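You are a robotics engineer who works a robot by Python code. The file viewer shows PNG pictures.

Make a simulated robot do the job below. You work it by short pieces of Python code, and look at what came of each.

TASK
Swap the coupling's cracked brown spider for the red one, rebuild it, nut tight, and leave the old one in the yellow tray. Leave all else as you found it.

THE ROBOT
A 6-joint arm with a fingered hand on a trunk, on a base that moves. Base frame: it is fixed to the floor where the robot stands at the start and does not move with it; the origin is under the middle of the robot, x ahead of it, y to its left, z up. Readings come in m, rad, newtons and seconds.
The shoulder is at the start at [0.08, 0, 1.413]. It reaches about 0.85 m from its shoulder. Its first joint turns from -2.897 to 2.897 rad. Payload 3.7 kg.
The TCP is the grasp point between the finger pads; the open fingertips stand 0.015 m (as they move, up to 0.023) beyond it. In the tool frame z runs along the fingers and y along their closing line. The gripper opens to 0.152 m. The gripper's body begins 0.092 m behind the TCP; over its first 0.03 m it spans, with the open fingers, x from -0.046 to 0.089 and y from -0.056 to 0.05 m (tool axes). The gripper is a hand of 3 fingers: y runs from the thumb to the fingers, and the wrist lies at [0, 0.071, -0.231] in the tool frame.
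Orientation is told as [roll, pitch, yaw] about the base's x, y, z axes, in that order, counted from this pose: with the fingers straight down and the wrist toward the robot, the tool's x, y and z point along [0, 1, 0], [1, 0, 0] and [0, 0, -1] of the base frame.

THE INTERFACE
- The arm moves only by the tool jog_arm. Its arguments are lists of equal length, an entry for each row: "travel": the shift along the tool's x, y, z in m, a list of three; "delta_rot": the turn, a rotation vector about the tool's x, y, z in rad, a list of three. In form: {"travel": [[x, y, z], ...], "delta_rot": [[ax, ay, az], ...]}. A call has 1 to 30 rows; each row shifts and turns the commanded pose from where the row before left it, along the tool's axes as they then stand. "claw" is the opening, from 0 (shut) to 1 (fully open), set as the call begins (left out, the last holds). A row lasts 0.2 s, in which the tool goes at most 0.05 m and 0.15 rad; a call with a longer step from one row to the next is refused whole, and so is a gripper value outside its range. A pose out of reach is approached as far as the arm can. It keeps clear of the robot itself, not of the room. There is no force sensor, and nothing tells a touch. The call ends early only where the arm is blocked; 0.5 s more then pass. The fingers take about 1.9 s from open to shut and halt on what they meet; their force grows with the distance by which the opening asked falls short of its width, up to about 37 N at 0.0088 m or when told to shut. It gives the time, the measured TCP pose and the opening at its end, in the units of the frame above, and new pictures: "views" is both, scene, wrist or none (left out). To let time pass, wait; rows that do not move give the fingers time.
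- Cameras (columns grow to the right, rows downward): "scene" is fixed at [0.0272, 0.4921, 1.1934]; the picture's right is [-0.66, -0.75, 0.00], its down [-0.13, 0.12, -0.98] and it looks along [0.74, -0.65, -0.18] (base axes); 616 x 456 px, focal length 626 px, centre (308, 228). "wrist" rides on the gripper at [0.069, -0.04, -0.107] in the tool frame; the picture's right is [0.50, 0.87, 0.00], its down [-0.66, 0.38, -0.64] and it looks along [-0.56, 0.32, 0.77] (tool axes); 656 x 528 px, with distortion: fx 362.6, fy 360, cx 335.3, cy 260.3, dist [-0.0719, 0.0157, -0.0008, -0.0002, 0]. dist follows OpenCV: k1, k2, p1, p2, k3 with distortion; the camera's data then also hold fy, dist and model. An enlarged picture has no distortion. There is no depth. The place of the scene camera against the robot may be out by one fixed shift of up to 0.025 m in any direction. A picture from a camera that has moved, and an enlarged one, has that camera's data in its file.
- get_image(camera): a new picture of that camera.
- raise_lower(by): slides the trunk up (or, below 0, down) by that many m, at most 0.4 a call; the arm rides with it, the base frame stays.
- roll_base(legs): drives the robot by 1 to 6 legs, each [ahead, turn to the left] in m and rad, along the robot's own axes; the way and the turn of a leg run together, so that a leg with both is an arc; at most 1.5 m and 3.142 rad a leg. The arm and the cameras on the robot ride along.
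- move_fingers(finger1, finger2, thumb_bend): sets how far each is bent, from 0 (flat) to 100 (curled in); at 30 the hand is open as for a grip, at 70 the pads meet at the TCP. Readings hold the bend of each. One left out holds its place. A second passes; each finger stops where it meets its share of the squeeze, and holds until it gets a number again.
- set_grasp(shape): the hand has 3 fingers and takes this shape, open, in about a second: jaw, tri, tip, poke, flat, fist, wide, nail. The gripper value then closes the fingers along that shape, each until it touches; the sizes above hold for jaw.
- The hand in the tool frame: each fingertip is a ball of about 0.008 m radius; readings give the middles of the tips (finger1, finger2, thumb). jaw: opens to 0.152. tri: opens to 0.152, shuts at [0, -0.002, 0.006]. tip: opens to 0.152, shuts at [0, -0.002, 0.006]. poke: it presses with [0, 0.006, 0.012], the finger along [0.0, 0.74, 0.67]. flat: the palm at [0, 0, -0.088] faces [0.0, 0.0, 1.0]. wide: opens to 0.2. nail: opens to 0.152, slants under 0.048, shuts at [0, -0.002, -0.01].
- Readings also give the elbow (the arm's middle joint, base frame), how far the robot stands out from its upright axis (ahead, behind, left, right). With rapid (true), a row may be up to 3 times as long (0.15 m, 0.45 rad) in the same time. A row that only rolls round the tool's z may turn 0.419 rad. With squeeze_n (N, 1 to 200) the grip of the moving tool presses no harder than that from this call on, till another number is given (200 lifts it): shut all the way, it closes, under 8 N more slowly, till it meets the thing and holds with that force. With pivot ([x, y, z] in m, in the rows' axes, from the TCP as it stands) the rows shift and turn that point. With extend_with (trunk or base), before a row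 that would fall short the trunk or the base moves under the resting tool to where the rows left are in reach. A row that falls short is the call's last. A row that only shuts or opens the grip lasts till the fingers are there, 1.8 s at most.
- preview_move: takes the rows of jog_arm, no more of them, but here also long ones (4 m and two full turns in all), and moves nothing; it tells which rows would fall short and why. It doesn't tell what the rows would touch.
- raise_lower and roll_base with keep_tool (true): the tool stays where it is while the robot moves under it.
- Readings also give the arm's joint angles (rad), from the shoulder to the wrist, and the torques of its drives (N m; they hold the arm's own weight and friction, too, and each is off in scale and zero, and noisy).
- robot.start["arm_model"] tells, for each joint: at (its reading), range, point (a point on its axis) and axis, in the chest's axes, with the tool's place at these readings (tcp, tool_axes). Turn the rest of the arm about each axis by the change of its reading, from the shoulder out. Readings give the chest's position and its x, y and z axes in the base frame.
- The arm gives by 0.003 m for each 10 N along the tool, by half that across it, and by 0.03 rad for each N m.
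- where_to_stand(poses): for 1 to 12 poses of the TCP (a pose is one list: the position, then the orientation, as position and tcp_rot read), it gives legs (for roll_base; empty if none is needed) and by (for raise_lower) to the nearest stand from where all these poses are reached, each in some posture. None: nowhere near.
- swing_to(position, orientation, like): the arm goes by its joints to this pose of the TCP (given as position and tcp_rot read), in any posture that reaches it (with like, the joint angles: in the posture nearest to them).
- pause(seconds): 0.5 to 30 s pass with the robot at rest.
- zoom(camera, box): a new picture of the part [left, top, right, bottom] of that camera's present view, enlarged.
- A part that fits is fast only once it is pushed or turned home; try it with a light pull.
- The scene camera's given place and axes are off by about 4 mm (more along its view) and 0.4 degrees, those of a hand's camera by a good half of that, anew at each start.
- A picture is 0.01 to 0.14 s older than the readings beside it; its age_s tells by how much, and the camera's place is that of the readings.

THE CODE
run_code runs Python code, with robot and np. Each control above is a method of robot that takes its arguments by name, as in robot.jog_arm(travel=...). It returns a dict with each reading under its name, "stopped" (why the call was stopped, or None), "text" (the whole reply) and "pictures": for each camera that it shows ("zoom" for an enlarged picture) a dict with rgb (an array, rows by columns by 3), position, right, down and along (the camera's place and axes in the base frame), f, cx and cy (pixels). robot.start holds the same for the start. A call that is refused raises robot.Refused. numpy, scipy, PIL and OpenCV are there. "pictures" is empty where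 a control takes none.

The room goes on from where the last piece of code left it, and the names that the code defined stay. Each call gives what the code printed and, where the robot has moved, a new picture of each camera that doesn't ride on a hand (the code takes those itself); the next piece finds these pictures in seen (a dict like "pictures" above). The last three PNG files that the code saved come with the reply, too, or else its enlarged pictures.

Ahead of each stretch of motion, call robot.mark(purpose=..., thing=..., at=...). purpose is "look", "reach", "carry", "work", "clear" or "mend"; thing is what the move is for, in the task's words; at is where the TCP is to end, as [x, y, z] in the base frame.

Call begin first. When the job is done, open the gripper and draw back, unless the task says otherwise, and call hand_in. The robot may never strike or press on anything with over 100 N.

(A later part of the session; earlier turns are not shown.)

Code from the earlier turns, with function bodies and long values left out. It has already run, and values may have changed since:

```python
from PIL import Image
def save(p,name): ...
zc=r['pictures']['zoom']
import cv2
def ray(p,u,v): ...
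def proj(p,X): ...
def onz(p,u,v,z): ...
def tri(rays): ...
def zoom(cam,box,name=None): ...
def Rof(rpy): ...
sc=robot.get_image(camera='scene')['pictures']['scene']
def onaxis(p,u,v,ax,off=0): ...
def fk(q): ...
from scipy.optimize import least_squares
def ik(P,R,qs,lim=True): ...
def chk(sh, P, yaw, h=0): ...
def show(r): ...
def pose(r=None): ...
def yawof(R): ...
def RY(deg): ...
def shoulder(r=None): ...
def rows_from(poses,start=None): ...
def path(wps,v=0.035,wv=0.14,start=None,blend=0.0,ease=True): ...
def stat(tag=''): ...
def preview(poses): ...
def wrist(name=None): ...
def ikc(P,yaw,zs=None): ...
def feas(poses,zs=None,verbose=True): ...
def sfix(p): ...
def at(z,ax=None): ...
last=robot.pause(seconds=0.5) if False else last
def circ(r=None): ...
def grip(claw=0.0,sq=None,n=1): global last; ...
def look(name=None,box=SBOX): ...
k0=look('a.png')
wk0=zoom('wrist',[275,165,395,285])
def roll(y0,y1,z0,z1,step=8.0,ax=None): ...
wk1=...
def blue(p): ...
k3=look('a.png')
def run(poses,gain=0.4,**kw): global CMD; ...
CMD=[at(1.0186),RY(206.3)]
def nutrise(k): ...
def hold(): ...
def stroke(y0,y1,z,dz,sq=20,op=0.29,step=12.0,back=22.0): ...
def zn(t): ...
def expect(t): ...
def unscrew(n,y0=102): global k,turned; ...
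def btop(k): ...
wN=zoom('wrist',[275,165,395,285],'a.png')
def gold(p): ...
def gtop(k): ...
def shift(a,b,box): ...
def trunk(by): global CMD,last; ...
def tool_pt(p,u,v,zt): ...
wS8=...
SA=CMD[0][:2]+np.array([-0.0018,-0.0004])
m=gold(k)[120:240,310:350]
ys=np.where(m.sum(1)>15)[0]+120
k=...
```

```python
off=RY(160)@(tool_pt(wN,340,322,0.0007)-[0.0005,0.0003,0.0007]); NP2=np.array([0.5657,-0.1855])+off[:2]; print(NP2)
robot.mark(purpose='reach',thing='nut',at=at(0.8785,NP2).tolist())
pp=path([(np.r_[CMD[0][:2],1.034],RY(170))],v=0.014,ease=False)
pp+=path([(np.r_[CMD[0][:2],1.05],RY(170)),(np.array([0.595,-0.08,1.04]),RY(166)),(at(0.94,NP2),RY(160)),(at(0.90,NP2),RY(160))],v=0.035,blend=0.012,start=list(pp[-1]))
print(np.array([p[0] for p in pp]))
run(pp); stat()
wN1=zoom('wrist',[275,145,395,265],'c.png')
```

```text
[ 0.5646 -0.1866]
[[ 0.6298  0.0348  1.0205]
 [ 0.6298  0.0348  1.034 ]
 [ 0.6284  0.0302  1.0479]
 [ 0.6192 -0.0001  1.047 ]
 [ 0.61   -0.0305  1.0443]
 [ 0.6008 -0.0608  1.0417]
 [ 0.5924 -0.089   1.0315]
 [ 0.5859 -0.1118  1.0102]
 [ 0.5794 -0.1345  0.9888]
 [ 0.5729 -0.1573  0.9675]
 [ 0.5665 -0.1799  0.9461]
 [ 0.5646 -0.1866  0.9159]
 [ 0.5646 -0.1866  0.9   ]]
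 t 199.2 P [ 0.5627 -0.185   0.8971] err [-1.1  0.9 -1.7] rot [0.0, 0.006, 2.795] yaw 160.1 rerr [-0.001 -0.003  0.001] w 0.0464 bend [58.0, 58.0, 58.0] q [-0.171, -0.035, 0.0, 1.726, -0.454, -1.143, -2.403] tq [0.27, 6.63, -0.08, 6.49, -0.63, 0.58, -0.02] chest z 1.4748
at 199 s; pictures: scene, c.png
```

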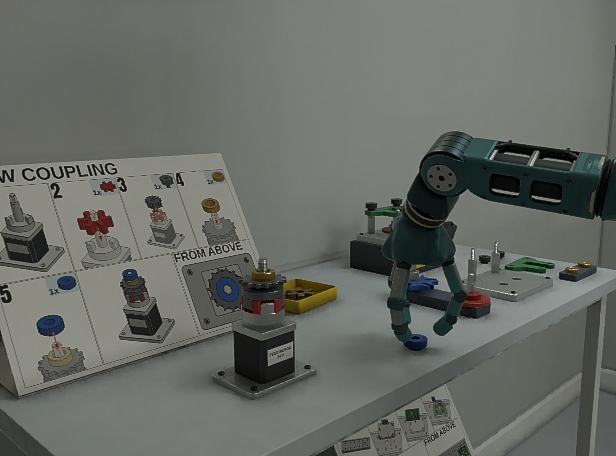

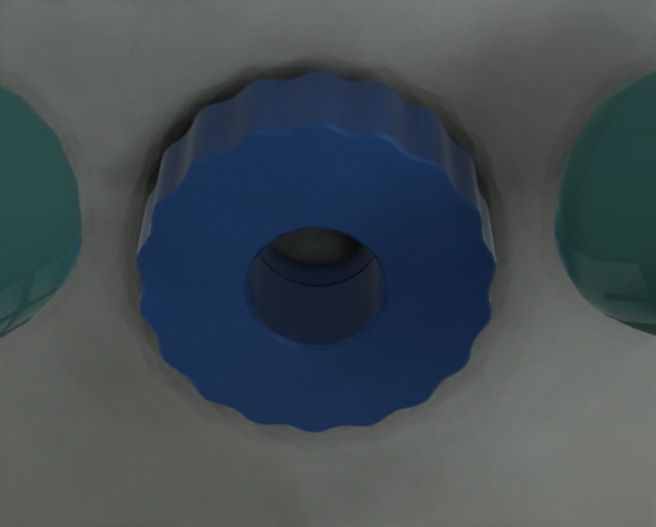

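```python
h=0.022
tp=tool_pt(wN1,316,286,h); print(tp,CMD[0])
off=CMD[1]@(tp-[0.0006,0.0002,h]); NP2=CMD[0][:2]+off[:2]; print(NP2)
run(path([(at(CMD[0][2]-0.0208,NP2),RY(160))],v=0.008)); stat()
grip(0,20); stat(); print(circ())
wN2=zoom('wrist',[275,165,395,285],'a.png')
robot.mark(purpose='carry',thing='nut',at=at(1.027).tolist())
pp=path([(np.r_[CMD[0][:2],0.90],RY(160))],v=0.012,ease=False)
pp+=path([(at(0.95,NP2),RY(165)),(np.array([0.595,-0.075,1.048]),RY(187)),(at(1.052),RY(205))],v=0.03,blend=0.012,start=list(pp[-1]),ease=False)
pp+=path([(at(1.039),RY(206))],v=0.004,start=list(pp[-1]))
if feas(pp):
    run(pp); stat()
    wN3=zoom('wrist',[275,145,395,265],'c.png'); k=look('b.png',[226,222,302,298])
```

```text
[ 0.     -0.0005  0.022 ] [ 0.5638 -0.1859  0.8988]
[ 0.5647 -0.1856]
 t 200.4 P [ 0.5671 -0.1846  0.8801] err [1.5 0.6 1.2] rot [-0.004, -0.002, 2.796] yaw 160.2 rerr [0.003 0.    0.002] w 0.0464 bend [58.0, 58.0, 58.0] q [-0.166, -0.021, 0.0, 1.644, -0.459, -1.084, -2.377] tq [0.32, 5.75, 0.24, 6.28, -0.64, 0.61, 0.03] chest z 1.4748
 t 201.9 P [ 0.5667 -0.1847  0.88  ] err [1.1 0.5 1.1] rot [-0.004, -0.002, 2.796] yaw 160.2 rerr [0.003 0.    0.002] w 0.0287 bend [62.0, 63.0, 63.0] q [-0.166, -0.023, 0.0, 1.644, -0.459, -1.084, -2.377] tq [0.67, 5.93, 0.43, 6.03, -0.62, 0.68, -0.03] chest z 1.4748
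(array([0.0006, 0.0019, 0.0061]), np.float64(0.021933777748057773), array([ 0.5647, -0.1845,  0.8739]))
rows 18 min j6 -1.540 min j7 -2.973 min j4 1.59 bad []
 t 206.0 P [0.6311 0.0329 1.0395] err [ 0.3 -0.7  0.3] rot [0.001, 0.004, -2.694] yaw -154.4 rerr [ 0.001 -0.002 -0.004] w 0.029 bend [62.0, 63.0, 63.0] q [-0.489, 0.447, 0.0, 1.599, -0.124, -1.354, -2.971] tq [0.25, 13.07, 0.02, 6.05, -0.24, 0.87, 0.0] chest z 1.4748
at 206 s; pictures: scene, a.png, c.png, b.png
```

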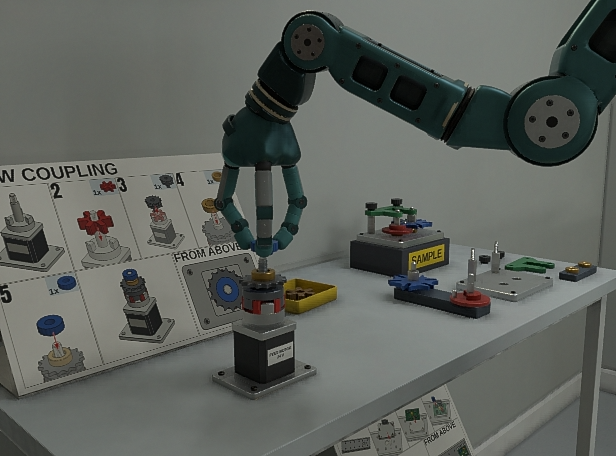

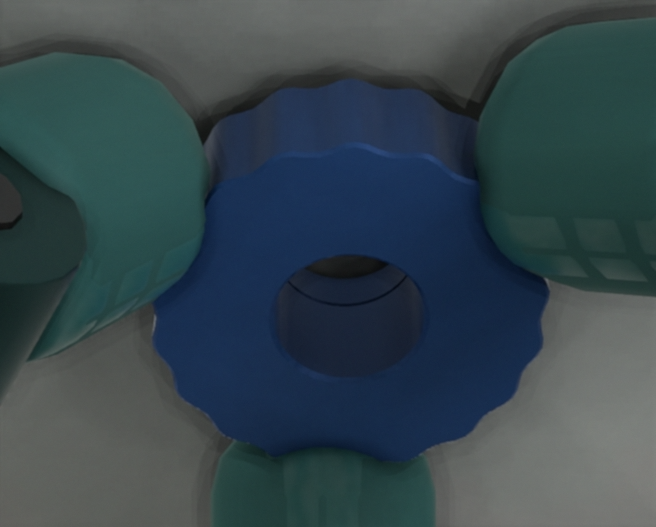

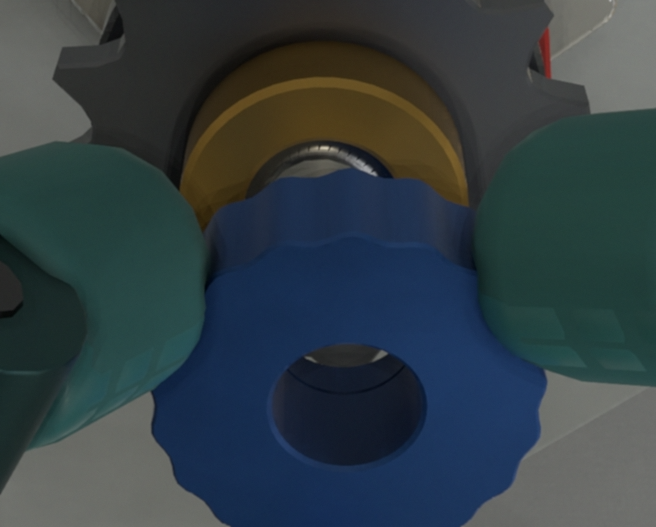

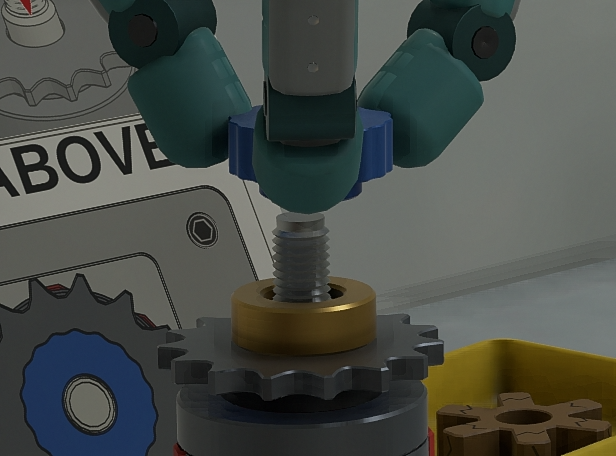

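```python
def fitcirc(p,pts,rad,z0):
    def f(x):
        return [np.linalg.norm(tool_pt(p,u,v,x[2])[:2]-x[:2])-rad for u,v in pts]
    s=least_squares(f,[0,0,z0],x_scale=1e-3); return s.x,np.round(np.array(s.fun)*1000,2)
def fitc2(p,pts,z):
    X=np.array([tool_pt(p,u,v,z)[:2] for u,v in pts]); A=np.c_[2*X,np.ones(len(X))]; s=np.linalg.lstsq(A,(X**2).sum(1),rcond=None)[0]
    return s[:2],np.sqrt(s[2]+s[0]**2+s[1]**2)
sp_pts=[(180,195),(192,150),(240,101),(323,78),(400,96),(455,150),(469,200)]
for z_ in (0.038,0.039,0.040): print('spacer',z_,fitc2(wN3,sp_pts,z_))
nb=[(268,405),(349,343),(428,403),(348,468)]
print('nut bore',fitc2(wN3,nb,0.0018), 'ref',fitc2(wk0,[(246,330),(325,267),(404,327),(325,395)],0.001))
print('nut width',np.linalg.norm(tool_pt(wN3,152,410,0.0018)-tool_pt(wN3,547,385,0.0018)),np.linalg.norm(tool_pt(wk0,125,335,0.001)-tool_pt(wk0,527,323,0.001)))
```

```text
spacer 0.038 (array([-0.0006,  0.0007]), np.float64(0.015184551367898131))
spacer 0.039 (array([-0.0011,  0.001 ]), np.float64(0.015288776679131859))
spacer 0.04 (array([-0.0016,  0.0012]), np.float64(0.01539300199036559))
nut bore (array([0.0018, 0.0019]), np.float64(0.006793212079779378)) ref (array([0.    , 0.0006]), np.float64(0.006833829870289699))
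nut width 0.03403725301360467 0.03457051435866673
at 206 s; pictures: none, as the robot has not moved
```

```python
NA=CMD[0][:2]+np.array([0.0004,0.0022]); print(NA)
run([(at(1.0385,NA),RY(206)),(at(1.0375,NA),RY(206))]+path([(at(1.030,NA),RY(206))],v=0.0025,start=[at(1.0375,NA),RY(206)],ease=False)); stat()
wN4=zoom('wrist',[275,165,395,285],'c.png'); k=look('b.png'); print(nutrise(k))
```

```text
[0.6312 0.0358]
 t 207.5 P [0.6324 0.0351 1.0301] err [ 0.7 -0.4  0.1] rot [0.0, 0.001, -2.684] yaw -153.8 rerr [ 0.    -0.001  0.002] w 0.0294 bend [62.0, 63.0, 63.0] q [-0.492, 0.44, 0.0, 1.574, -0.12, -1.323, -2.972] tq [1.0, 12.25, 0.22, 6.67, -0.56, 0.77, -0.1] chest z 1.4748
[np.int64(75), np.int64(77)]
at 207 s; pictures: scene, c.png, b.png
```

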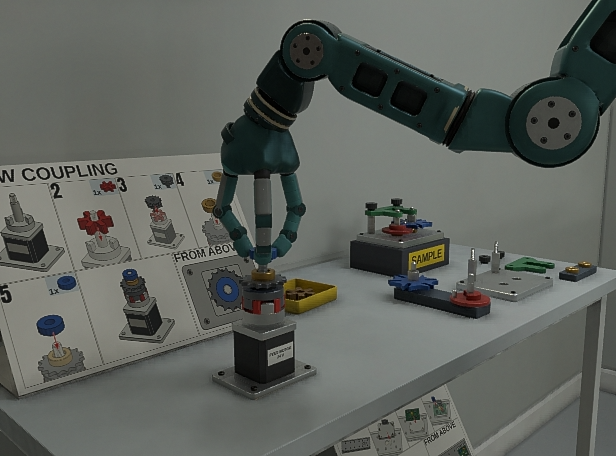

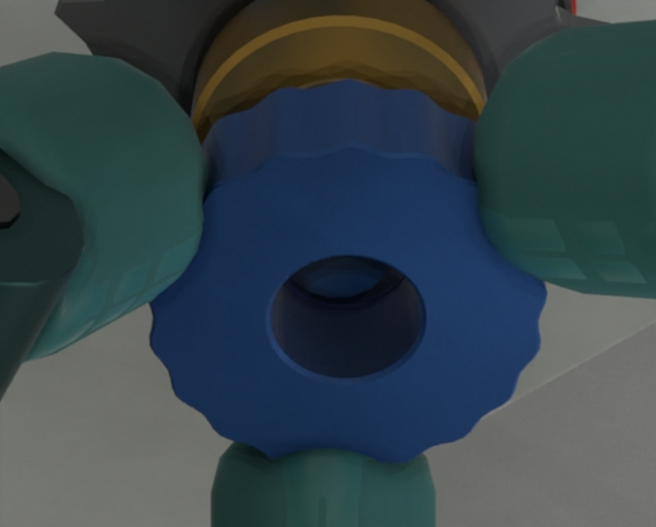

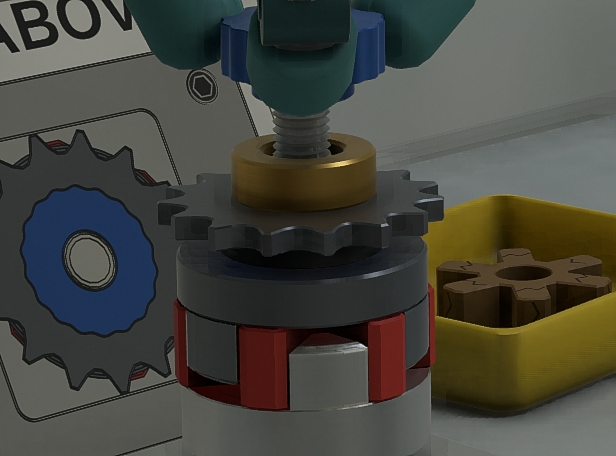

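```python
NA=CMD[0][:2]-np.array([0.0003,0.0])
run(path([(at(1.0243,NA),RY(206))],v=0.002)); stat()
wN5=zoom('wrist',[275,165,395,285],'c.png'); k=look('b.png'); print(nutrise(k))
```

```text
t 208.8 P [0.6306 0.0362 1.0254] err [-0.5  0.4  0.7] rot [0.001, 0.002, -2.684] yaw -153.8 rerr [-0.    -0.001  0.002] w 0.0294 bend [62.0, 63.0, 63.0] q [-0.494, 0.438, 0.0, 1.559, -0.124, -1.304, -2.969] tq [1.14, 11.87, 0.21, 5.31, -0.44, 0.17, -0.06] chest z 1.4737
[np.int64(98), np.int64(96)]
at 209 s; pictures: scene, c.png, b.png
```

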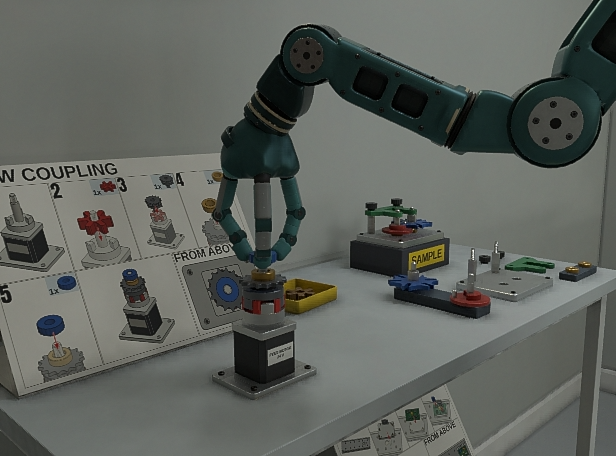

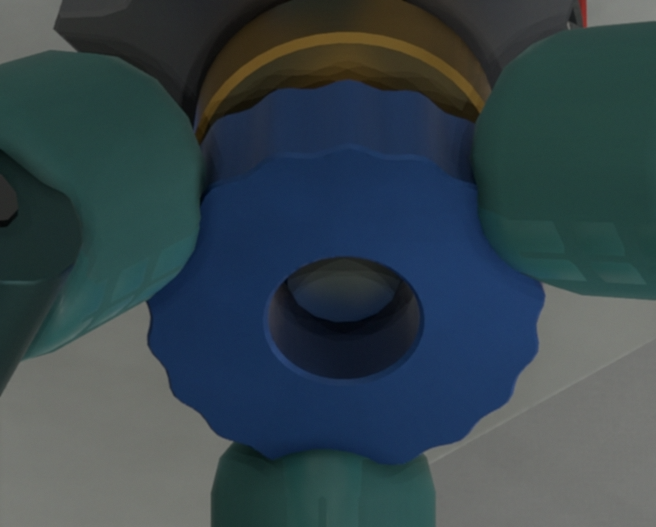

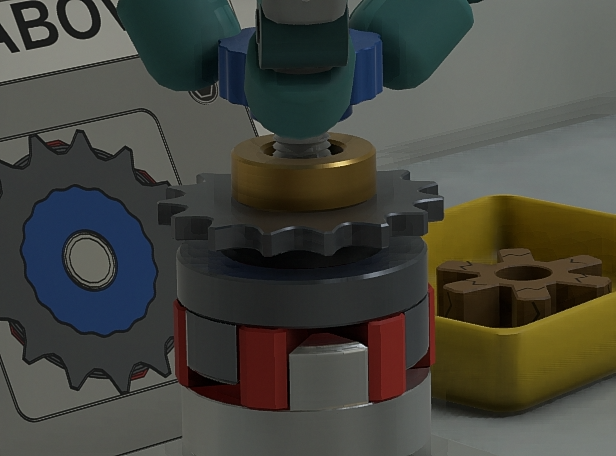

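```python
robot.mark(purpose='work',thing='nut',at=at(1.024).tolist())
o_=np.array([0.0010,0.0014,0])
pp=[(p-R_@o_,R_) for p,R_ in roll(206,104,CMD[0][2],CMD[0][2]-0.001,step=9)]
if feas(pp):
    run(pp); stat()
    tight=102.0
    wN6=zoom('wrist',[275,165,395,285],'c.png'); k=look('b.png'); print(nutrise(k))
```

```text
rows 13 min j6 -1.982 min j7 -2.886 min j4 0.92 bad []
 t 211.9 P [0.6315 0.0327 1.0242] err [-0.2 -0.1  0.3] rot [0.001, 0.005, 1.806] yaw 103.5 rerr [-0.003 -0.    -0.005] w 0.0299 bend [62.0, 63.0, 63.0] q [-0.588, 0.778, 0.0, 0.923, -0.67, -1.99, -1.262] tq [2.34, 13.58, 0.22, 3.54, -1.0, -0.33, 0.09] chest z 1.4737
[np.int64(102), nan]
at 212 s; pictures: scene, c.png, b.png
```

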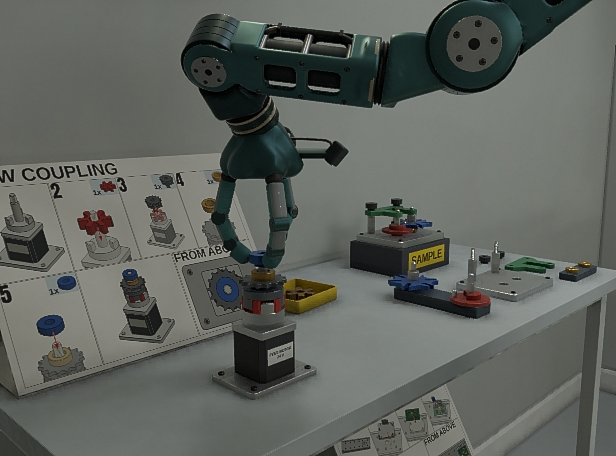

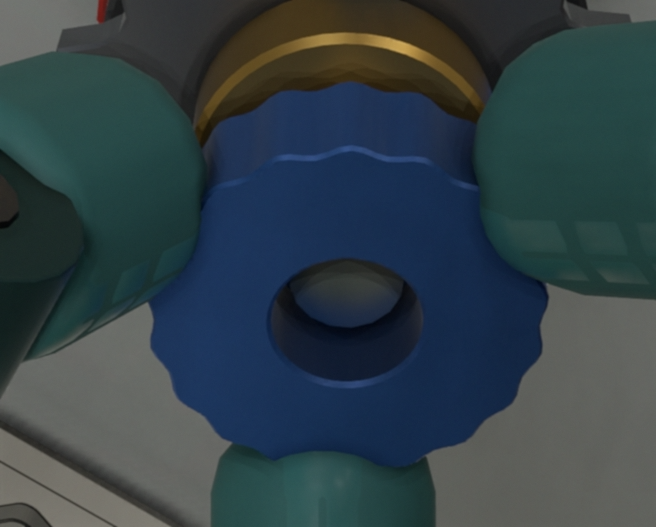

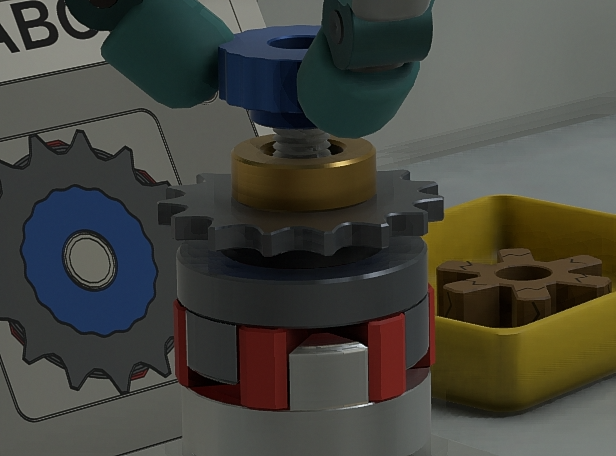

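```python
def zfrom(ix): return 1.0183+(132-ix)*0.000207
ix=102.0
def screw(n,sq=20):
    global tight,k,ix
    robot.mark(purpose='work',thing='nut',at=at(zfrom(min(132,ix+2.4*n))).tolist())
    for i in range(n):
        y1=103 if ix<115 else 101
        if not stroke(207,y1,zfrom(ix),-0.0008,sq=sq): break
        tight+=207-y1; k=look(); nr=nutrise(k)[0]; d=nr-ix; ix=0.5*(nr+ix+2.45)
        print(tight,nr,round(d,1),last['position'],last['tcp_rot'],last['gripper_width'],last['joint torques'][-3:])
        if d<-0.6 or nr>=128: break
    save(k,'b.png'); zoom('wrist',[275,165,395,285],'c.png')
screw(10)
```

```text
206.0 104 2.0 [0.6286, 0.0332, 1.0232] [-0.006, 0.003, 1.793] 0.0301 [-0.97, 0.23, 0.27]
310.0 107 2.8 [0.63, 0.0327, 1.0229] [0.004, -0.003, 1.792] 0.0291 [-0.28, -0.37, -0.13]
414.0 109 2.2 [0.6305, 0.0344, 1.0234] [0.003, -0.001, 1.796] 0.0294 [-0.79, -0.32, -0.08]
518.0 110 0.9 [0.6296, 0.0342, 1.0212] [0.0, 0.004, 1.793] 0.0292 [-1.65, 0.34, 0.32]
622.0 112 1.2 [0.6287, 0.0316, 1.0221] [-0.001, 0.003, 1.794] 0.0292 [-0.15, 0.15, 0.08]
726.0 114 1.4 [0.6299, 0.0335, 1.0199] [0.001, 0.001, 1.79] 0.0309 [-1.43, 0.38, 0.36]
830.0 118 3.5 [0.6294, 0.0338, 1.0222] [0.002, -0.005, 1.797] 0.031 [-1.06, 0.29, 0.3]
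936.0 121 3.5 [0.6298, 0.0326, 1.0198] [0.001, -0.003, 1.758] 0.0292 [-0.6, 0.66, 0.3]
1042.0 122 1.5 [0.6304, 0.0334, 1.0205] [0.0, 0.004, 1.761] 0.0293 [-1.34, 0.57, 0.37]
1148.0 123 0.5 [0.6296, 0.0334, 1.017] [-0.004, 0.003, 1.759] 0.0289 [-0.34, 0.24, 0.17]
at 273 s; pictures: scene, b.png, c.png
```

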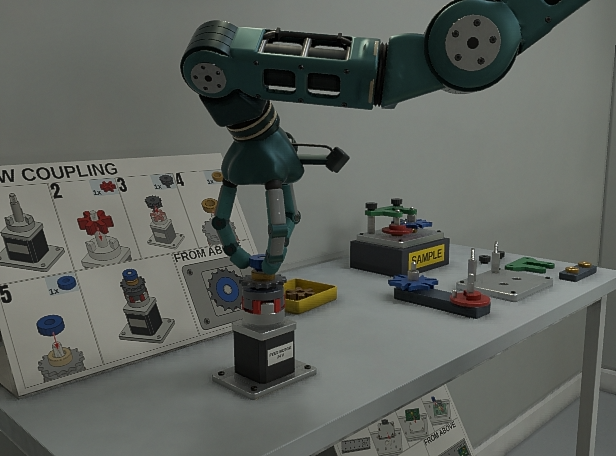

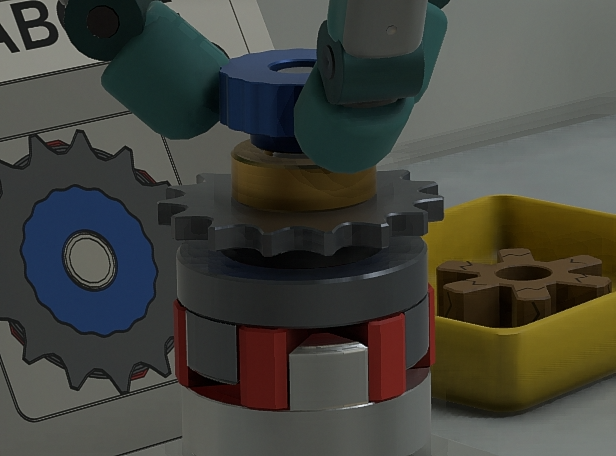

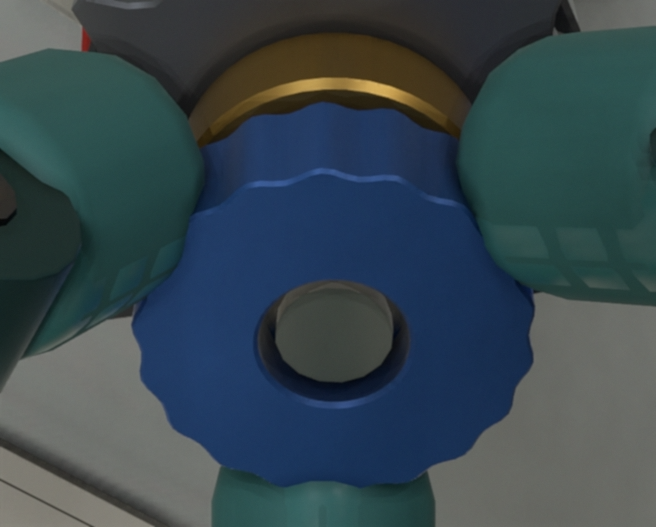

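```python
def nuttop(k):
    a=k['rgb'].astype(float); s=np.clip((a[...,2]-a[...,0]-3)/25,0,1)
    return np.mean([75-s[35:75,c].sum() for c in range(250,292)])
print(nuttop(k0),nuttop(k3),nuttop(k))
screw(2); print(nuttop(k))
```

```text
59.733333333333334 48.72857142857143 52.10761904761906
1254.0 128 4.0 [0.6293, 0.0335, 1.0188] [0.005, 0.0, 1.761] 0.0295 [-1.44, 0.47, 0.41]
55.43047619047619
at 279 s; pictures: scene, b.png, c.png
```

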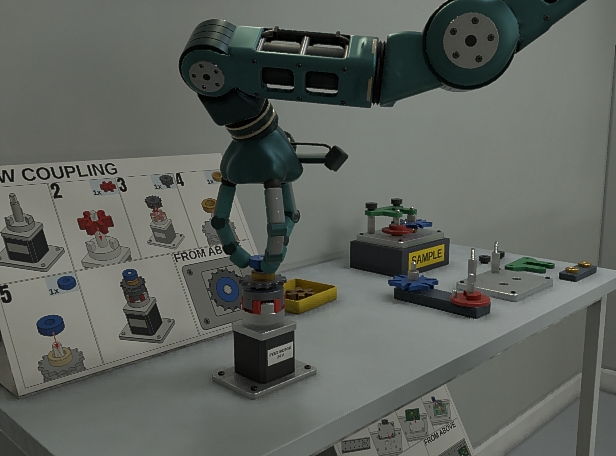

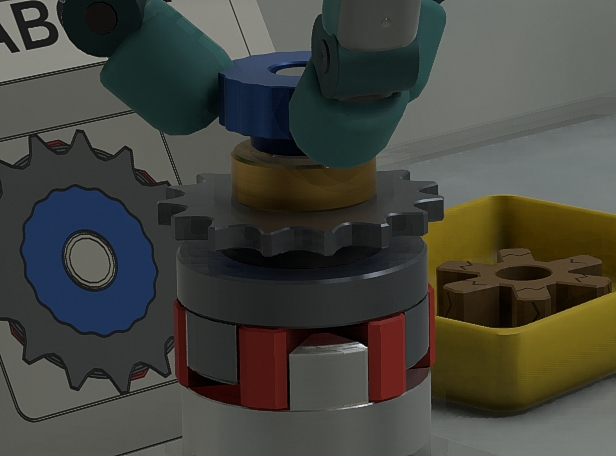

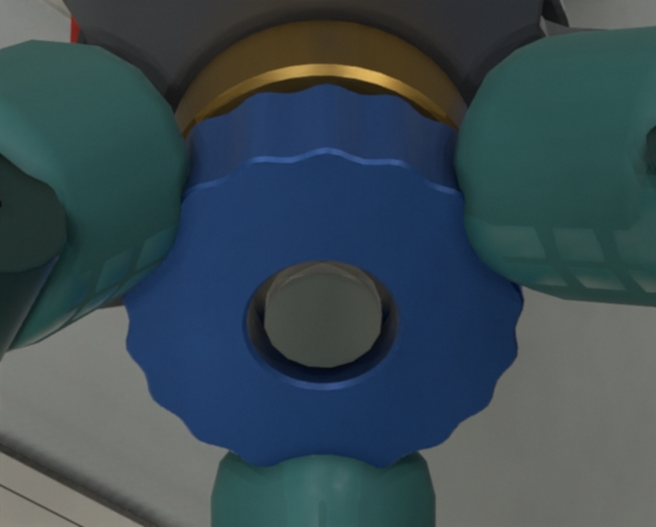

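```python
def flute(p):
    m=blue(p).astype(np.uint8); 
    # outline of the top face on the far/side half
    a=p['rgb'].astype(float); s=cv2.GaussianBlur(np.clip((a[...,2]-a[...,1]-8)/14,0,1),(0,0),1.0)
    cs,_=cv2.findContours((s>0.5).astype(np.uint8),cv2.RETR_EXTERNAL,cv2.CHAIN_APPROX_NONE); c=max(cs,key=len)[:,0]
    c=c[c[:,1]>325]
    X=np.array([tool_pt(p,u,v,0.001)[:2] for u,v in c]); A=np.c_[2*X,np.ones(len(X))]; s_=np.linalg.lstsq(A,(X**2).sum(1),rcond=None)[0]
    d=X-s_[:2]; r=np.linalg.norm(d,axis=1); th=np.arctan2(d[:,1],d[:,0])
    z=((r-r.mean())*np.exp(1j*18*th)).mean()
    return round(np.degrees(np.angle(z))/18,1),round(abs(z)*1000,3)
print(flute(wk0),flute(wk1))
WB=[275,165,395,285]
robot.mark(purpose='work',thing='nut',at=at(1.0183).tolist())
run(hold()+roll(101,207,CMD[0][2],1.0186,step=22),claw=0.29)
grip(0,37); stat(); f0=zoom('wrist',WB); print(flute(f0))
run(roll(207,101,1.0186,1.0181,step=10)); stat(); tight+=106
f1=zoom('wrist',WB); print(flute(f1)); k=look('b.png'); print(nuttop(k))
Image.fromarray(np.hstack([f0['rgb'],f1['rgb']])).save('c.png')
```

```text
(np.float64(-2.6), np.float64(0.102)) (np.float64(-1.9), np.float64(0.093))
 t 283.7 P [0.6321 0.0335 1.0179] err [ 0.5 -0.9 -0.7] rot [-0.001, -0.002, -2.673] yaw -153.2 rerr [-0.     0.003 -0.004] w 0.0308 bend [64.0, 62.0, 62.0] q [-0.485, 0.429, 0.0, 1.546, -0.106, -1.286, -2.985] tq [0.42, 15.59, 0.14, 8.46, -0.16, 1.57, -0.02] chest z 1.4729
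(np.float64(-2.8), np.float64(0.113))
 t 286.6 P [0.6283 0.0328 1.0172] err [-1.4 -0.7 -0.5] rot [0.0, 0.006, 1.759] yaw 100.8 rerr [-0.004 -0.001 -0.002] w 0.0307 bend [64.0, 63.0, 62.0] q [-0.588, 0.785, 0.0, 0.883, -0.651, -1.993, -1.199] tq [0.46, 20.1, -0.15, 7.47, -1.23, 0.42, 0.27] chest z 1.4735
(np.float64(-3.5), np.float64(0.111))
57.955238095238094
at 287 s; pictures: scene, b.png, c.png
```

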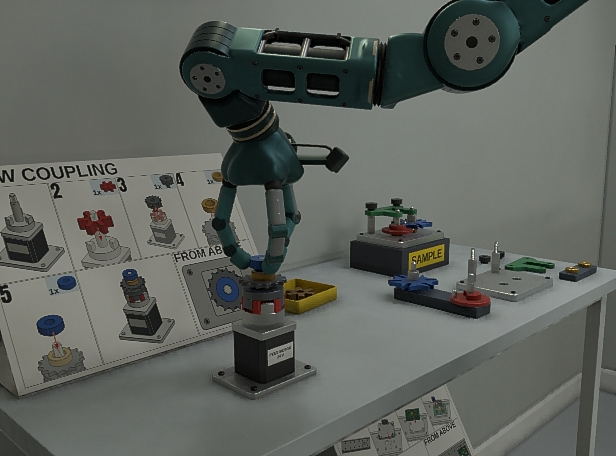

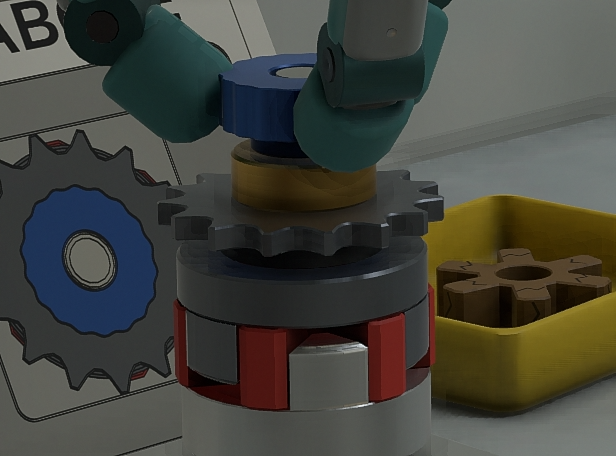

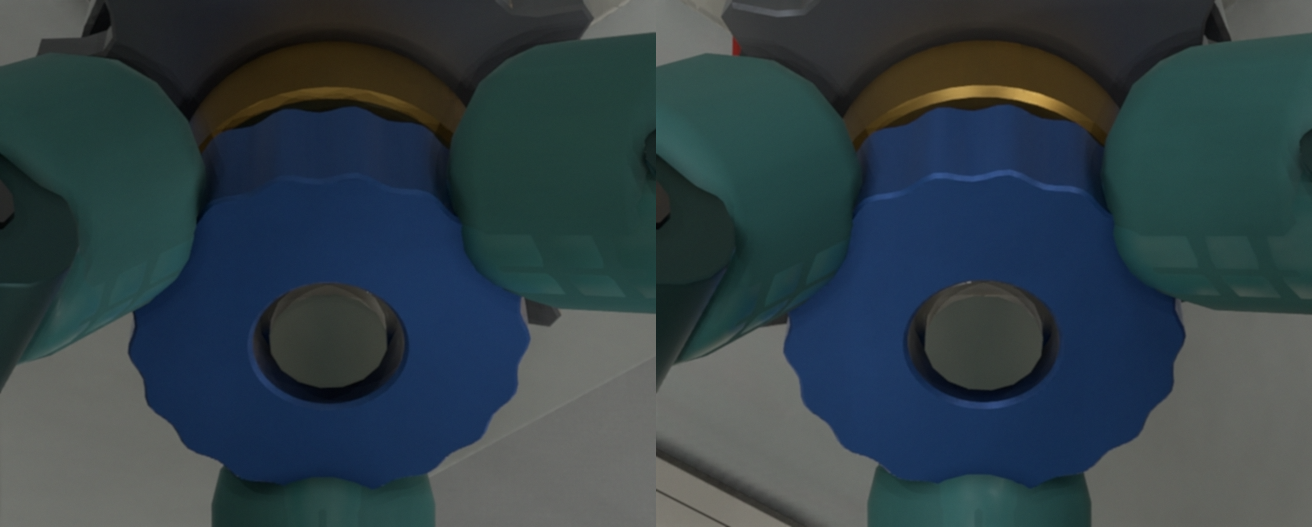

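```python
robot.mark(purpose='work',thing='nut',at=at(1.0183).tolist())
run(hold()+roll(101,207,CMD[0][2],1.0186,step=22),claw=0.29)
grip(0,37); stat(); f0=zoom('wrist',WB); p0=flute(f0)[0]; print(p0)
y=207
for dy in (52,14,14,14,12):
    run(roll(y,y-dy,1.0184,1.0183,step=9)); y-=dy; tight+=dy
    f1=zoom('wrist',WB); p1=flute(f1)[0]; slip=(p1-p0+10)%20-10
    print(y,'slip',round(slip,1),'yaw',round(yawof(pose()[1])%360,1),last['joint torques'],last['gripper_width'])
    if abs(slip)>2.5: break
k=look('b.png'); print(nuttop(k),nutrise(k))
Image.fromarray(np.hstack([f0['rgb'],f1['rgb']])).save('c.png')
```

```text
t 292.0 P [0.6331 0.0338 1.0192] err [ 2.1 -0.6 -0.1] rot [-0.001, -0.002, -2.676] yaw -153.3 rerr [-0.001  0.002 -0.004] w 0.0315 bend [64.0, 63.0, 62.0] q [-0.485, 0.433, 0.0, 1.548, -0.106, -1.292, -2.981] tq [0.37, 14.6, 0.14, 7.13, -0.08, 1.13, -0.02] chest z 1.4736
5.0
155 slip 1.9 yaw 155.1 [-0.94, 13.76, 0.18, 5.44, -0.12, 0.52, 0.1] 0.0314
141 slip -0.1 yaw 140.8 [-1.65, 15.13, -0.11, 5.55, 0.27, 0.6, 0.29] 0.0314
127 slip -1.3 yaw 127.1 [-1.27, 16.7, -0.04, 5.83, 0.4, 1.03, 0.3] 0.0317
113 slip -0.3 yaw 113.0 [-1.48, 17.6, 0.23, 6.22, 0.23, 0.59, 0.32] 0.0319
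101 slip -1.2 yaw 101.1 [-1.2, 17.45, 0.16, 5.55, 0.46, 0.78, 0.16] 0.0318
59.959047619047624 [np.int64(132), nan]
at 298 s; pictures: scene, b.png, c.png
```

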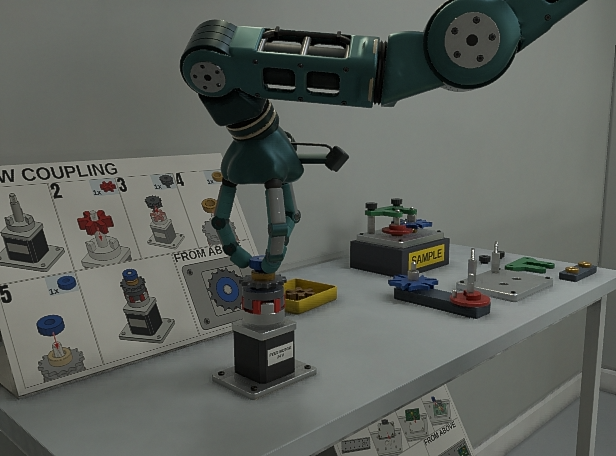

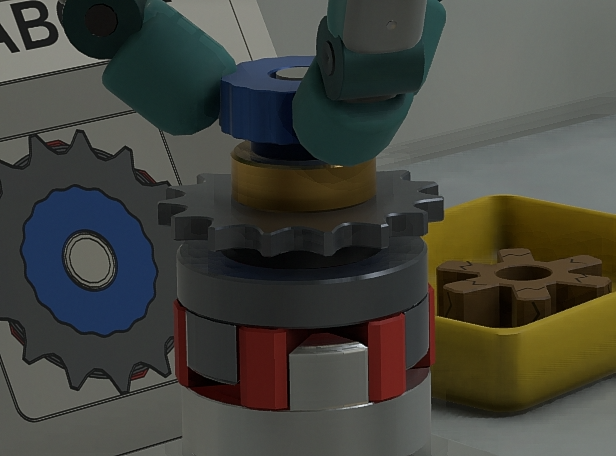

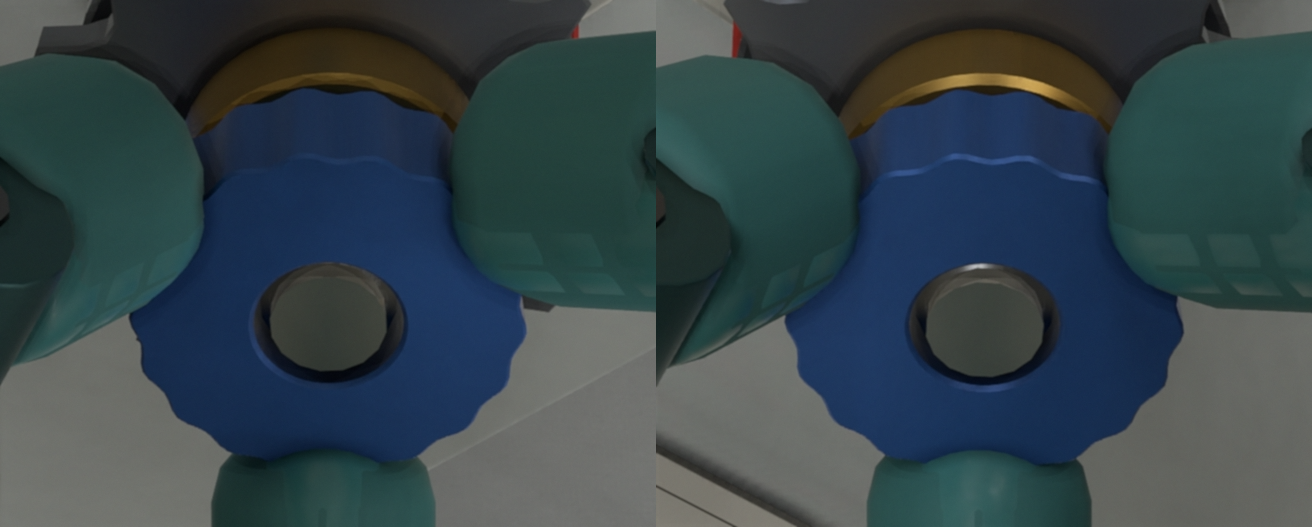

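```python
robot.mark(purpose='work',thing='nut',at=at(1.018).tolist())
run(hold()+roll(101,190,CMD[0][2],1.018,step=22),claw=0.29)
grip(0,37); stat(); f0=zoom('wrist',WB); p0=flute(f0)[0]; print(p0)
y=190; pp_=p0; tot=0
for dy in (9,9,12,14,14,14,14):
    run(roll(y,y-dy,1.018,1.018,step=9)); y-=dy; tight+=dy
    f1=zoom('wrist',WB); p1=flute(f1)[0]; slip=(p1-pp_+15)%20-15; pp_=p1; tot+=slip
    print(y,'phase',p1,'slip',round(slip,1),round(tot,1),'yaw',round(yawof(pose()[1])%360,1),last['joint torques'],last['gripper_width'])
    if abs(tot)>4 or abs(last['joint torques'][-1])>0.7: break
k=look('b.png'); print(nuttop(k),nutrise(k))
Image.fromarray(np.hstack([f0['rgb'],f1['rgb']])).save('c.png')
```

```text
t 303.0 P [0.632  0.0359 1.0161] err [ 1.5  1.4 -1.8] rot [0.004, -0.002, -2.971] yaw -170.2 rerr [-0.003  0.001 -0.002] w 0.0301 bend [63.0, 63.0, 63.0] q [-0.536, 0.452, 0.0, 1.501, -0.332, -1.337, -2.656] tq [0.06, 13.53, 0.0, 6.21, -0.16, 0.32, 0.0] chest z 1.475
9.9
181 phase 9.6 slip -0.3 -0.3 yaw 181.2 [-1.14, 14.15, -0.04, 7.02, -0.08, -0.04, 0.05] 0.0302
172 phase 9.5 slip -0.1 -0.4 yaw 172.3 [0.09, 15.09, 0.23, 6.56, -0.68, -0.03, 0.01] 0.0302
160 phase 9.1 slip -0.4 -0.8 yaw 159.9 [-0.48, 15.65, 0.54, 6.97, -0.53, -0.06, 0.14] 0.0302
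146 phase 8.1 slip -1.0 -1.8 yaw 146.4 [-0.52, 17.08, 0.13, 7.33, -0.9, -0.64, 0.07] 0.0302
132 phase 6.3 slip -1.8 -3.6 yaw 132.4 [-1.1, 18.96, 0.12, 7.33, -0.42, -1.34, 0.22] 0.0302
118 phase -2.7 slip -9.0 -12.6 yaw 118.7 [0.03, 17.62, 0.26, 6.26, -0.65, -2.55, 0.01] 0.0307
60.94000000000001 [np.int64(84), nan]
at 309 s; pictures: scene, b.png, c.png
```

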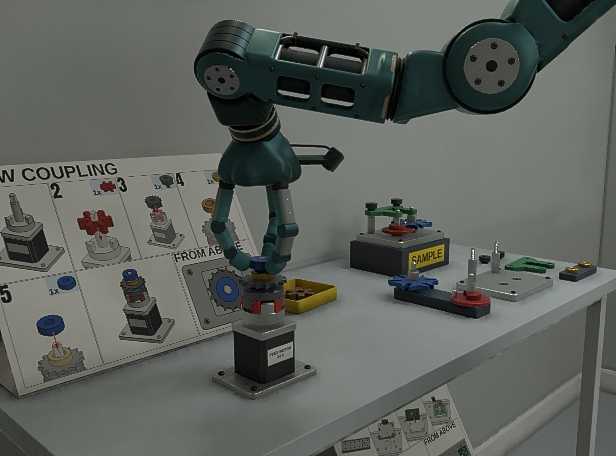

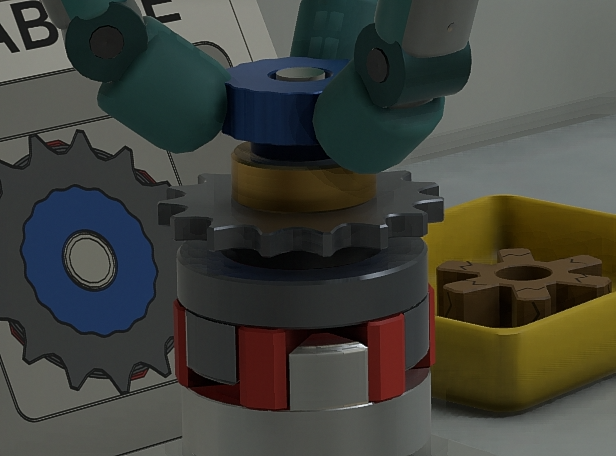

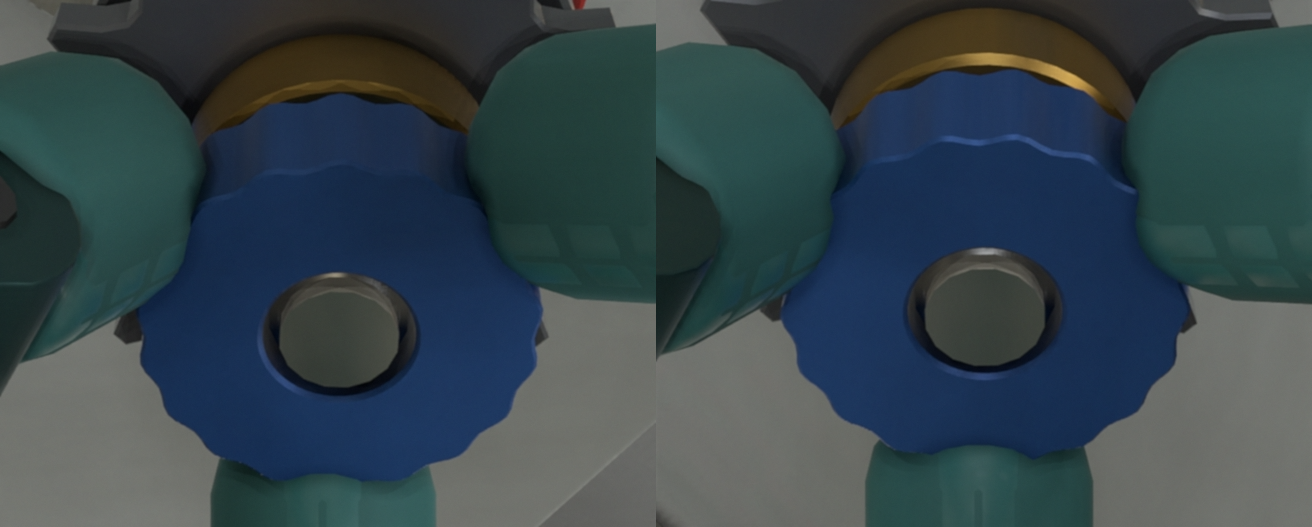

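```python
kk0=look()
ya=yawof(pose()[1])%360
run(roll(y,y-11,1.018,1.018,step=6)); y-=11
f2=zoom('wrist',WB); p1=flute(f2)[0]; slip=(p1-pp_+17)%20-17; pp_=p1
print('phase',p1,'slip',round(slip,1),'hand turned',round(ya-yawof(pose()[1])%360,1),last['joint torques'],last['gripper_width'],last['position'])
k=look('b.png'); print(nuttop(k))
Image.fromarray(np.hstack([f1['rgb'],f2['rgb']])).save('c.png')
Image.fromarray(np.vstack([kk0['rgb'][40:180,200:400],k['rgb'][40:180,200:400]])).resize((800,1120),Image.BICUBIC).save('a.png')
```

```text
phase 9.7 slip -7.6 hand turned 11.5 [1.01, 18.96, 0.38, 6.75, -0.91, -1.12, 0.17] 0.0304 [0.6285, 0.0345, 1.0176]
61.021904761904764
at 310 s; pictures: scene, b.png, c.png, a.png
```

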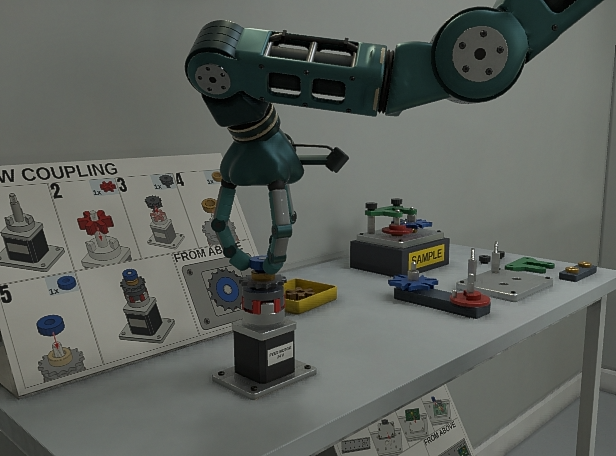

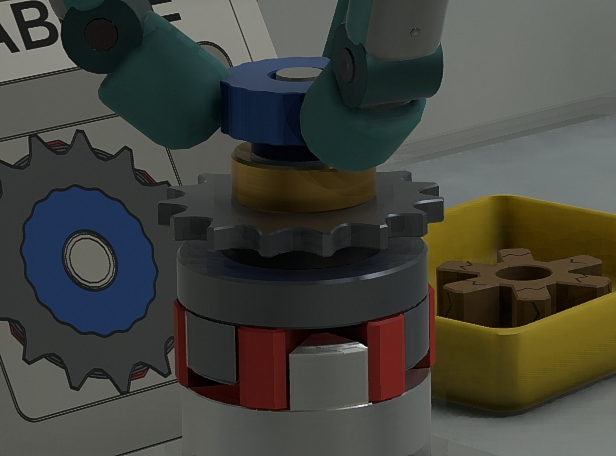

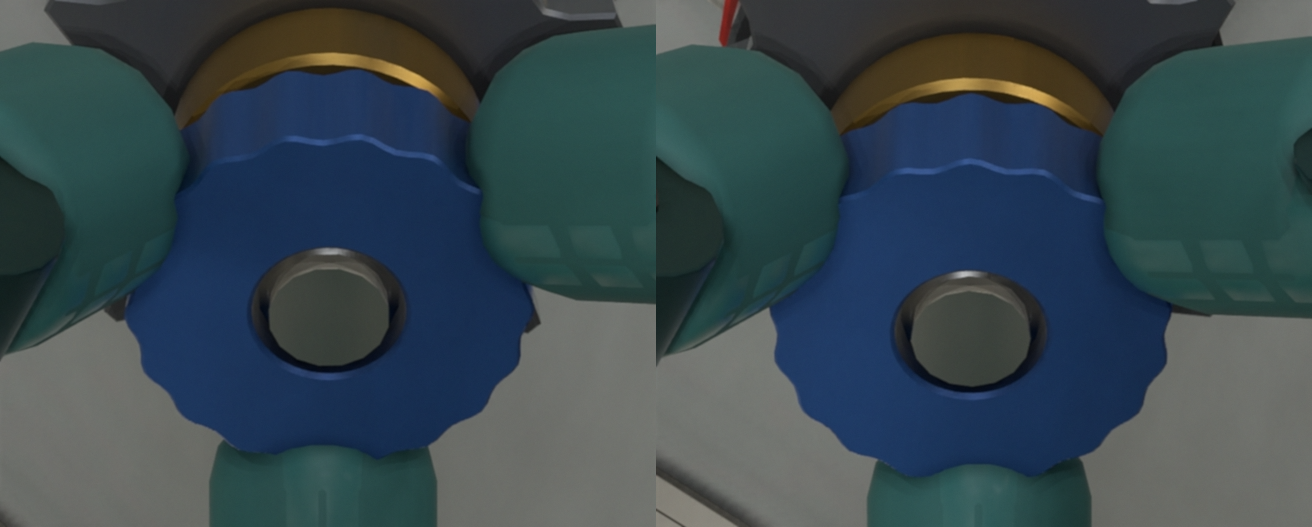

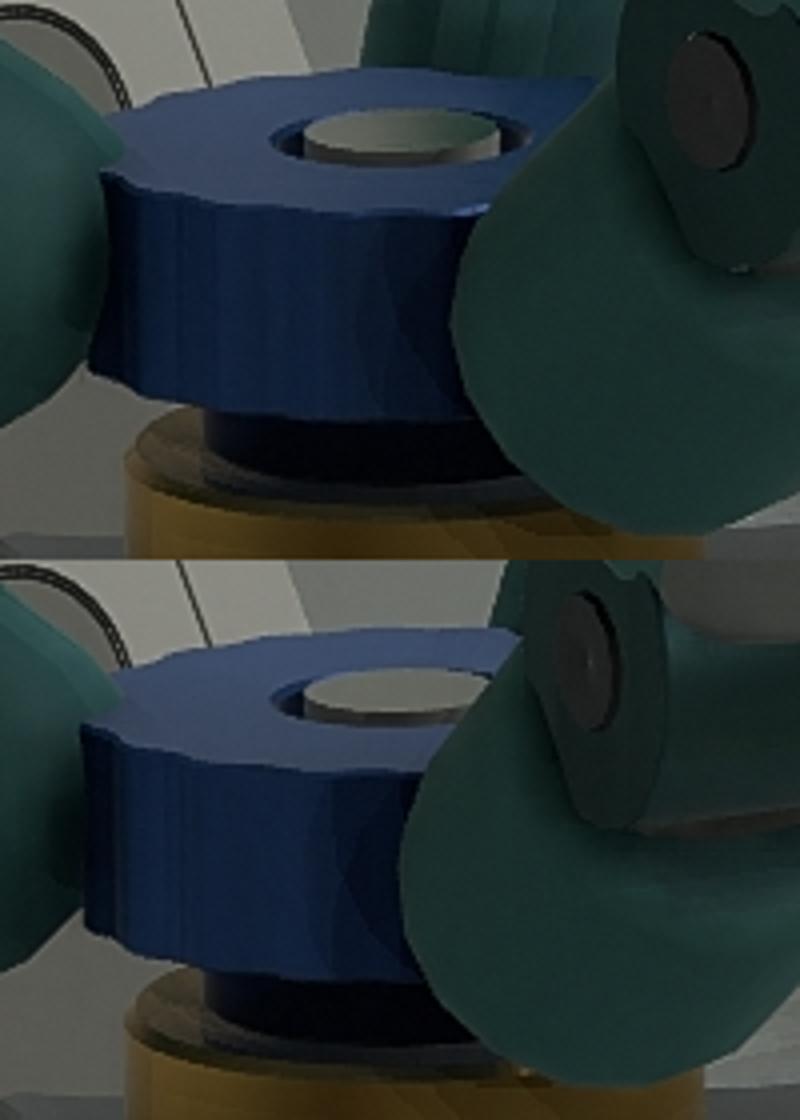

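```python
END=np.array([0.56,-0.15,1.075])
robot.mark(purpose='clear',thing='nut',at=END.tolist())
pp=hold()*3+path([(at(1.03),RY(114)),(at(1.058),RY(128)),(END,RY(145))],v=0.03,blend=0.01)
if feas(pp):
    run(pp,claw=1.0,squeeze_n=200); stat()
    zc2=zoom('scene',[215,250,315,330])
    Image.fromarray(np.hstack([zc['rgb'],zc2['rgb']])).save('a.png')
    zoom('scene',[200,240,400,400],'b.png'); wrist('c.png')
    print('nut shift',shift(zc,zc2,(215,25,380,120)),'sprocket',shift(zc,zc2,(160,150,435,230)))
    s_end=robot.get_image(camera='scene')['pictures']['scene']
    for n,b in [('board',(0,160,200,380)),('motor base',(215,330,318,398)),('sample',(350,200,450,275)),('geneva',(385,270,490,318))]: print(n,shift(sc,s_end,b))
```

```text
rows 14 min j6 -1.960 min j7 -2.417 min j4 0.96 bad []
 t 315.2 P [ 0.5559 -0.1482  1.077 ] err [-2.5  1.1  1.2] rot [-0.004, -0.004, 2.513] yaw 144.0 rerr [ 0.003  0.001 -0.011] w 0.1505 bend [30.0, 30.0, 31.0] q [-0.333, 0.201, 0.0, 2.166, -0.656, -1.923, -2.403] tq [-0.16, 8.98, 0.5, 4.91, -0.66, 0.49, -0.01] chest z 1.4739
nut shift (0, 0, 0.96) sprocket (-2, 0, 0.91)
board (0, 0, 0.98)
motor base (0, 0, 0.99)
sample (0, 0, 0.94)
geneva (0, 0, 1.0)
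at 315 s; pictures: scene, a.png, b.png, c.png
```

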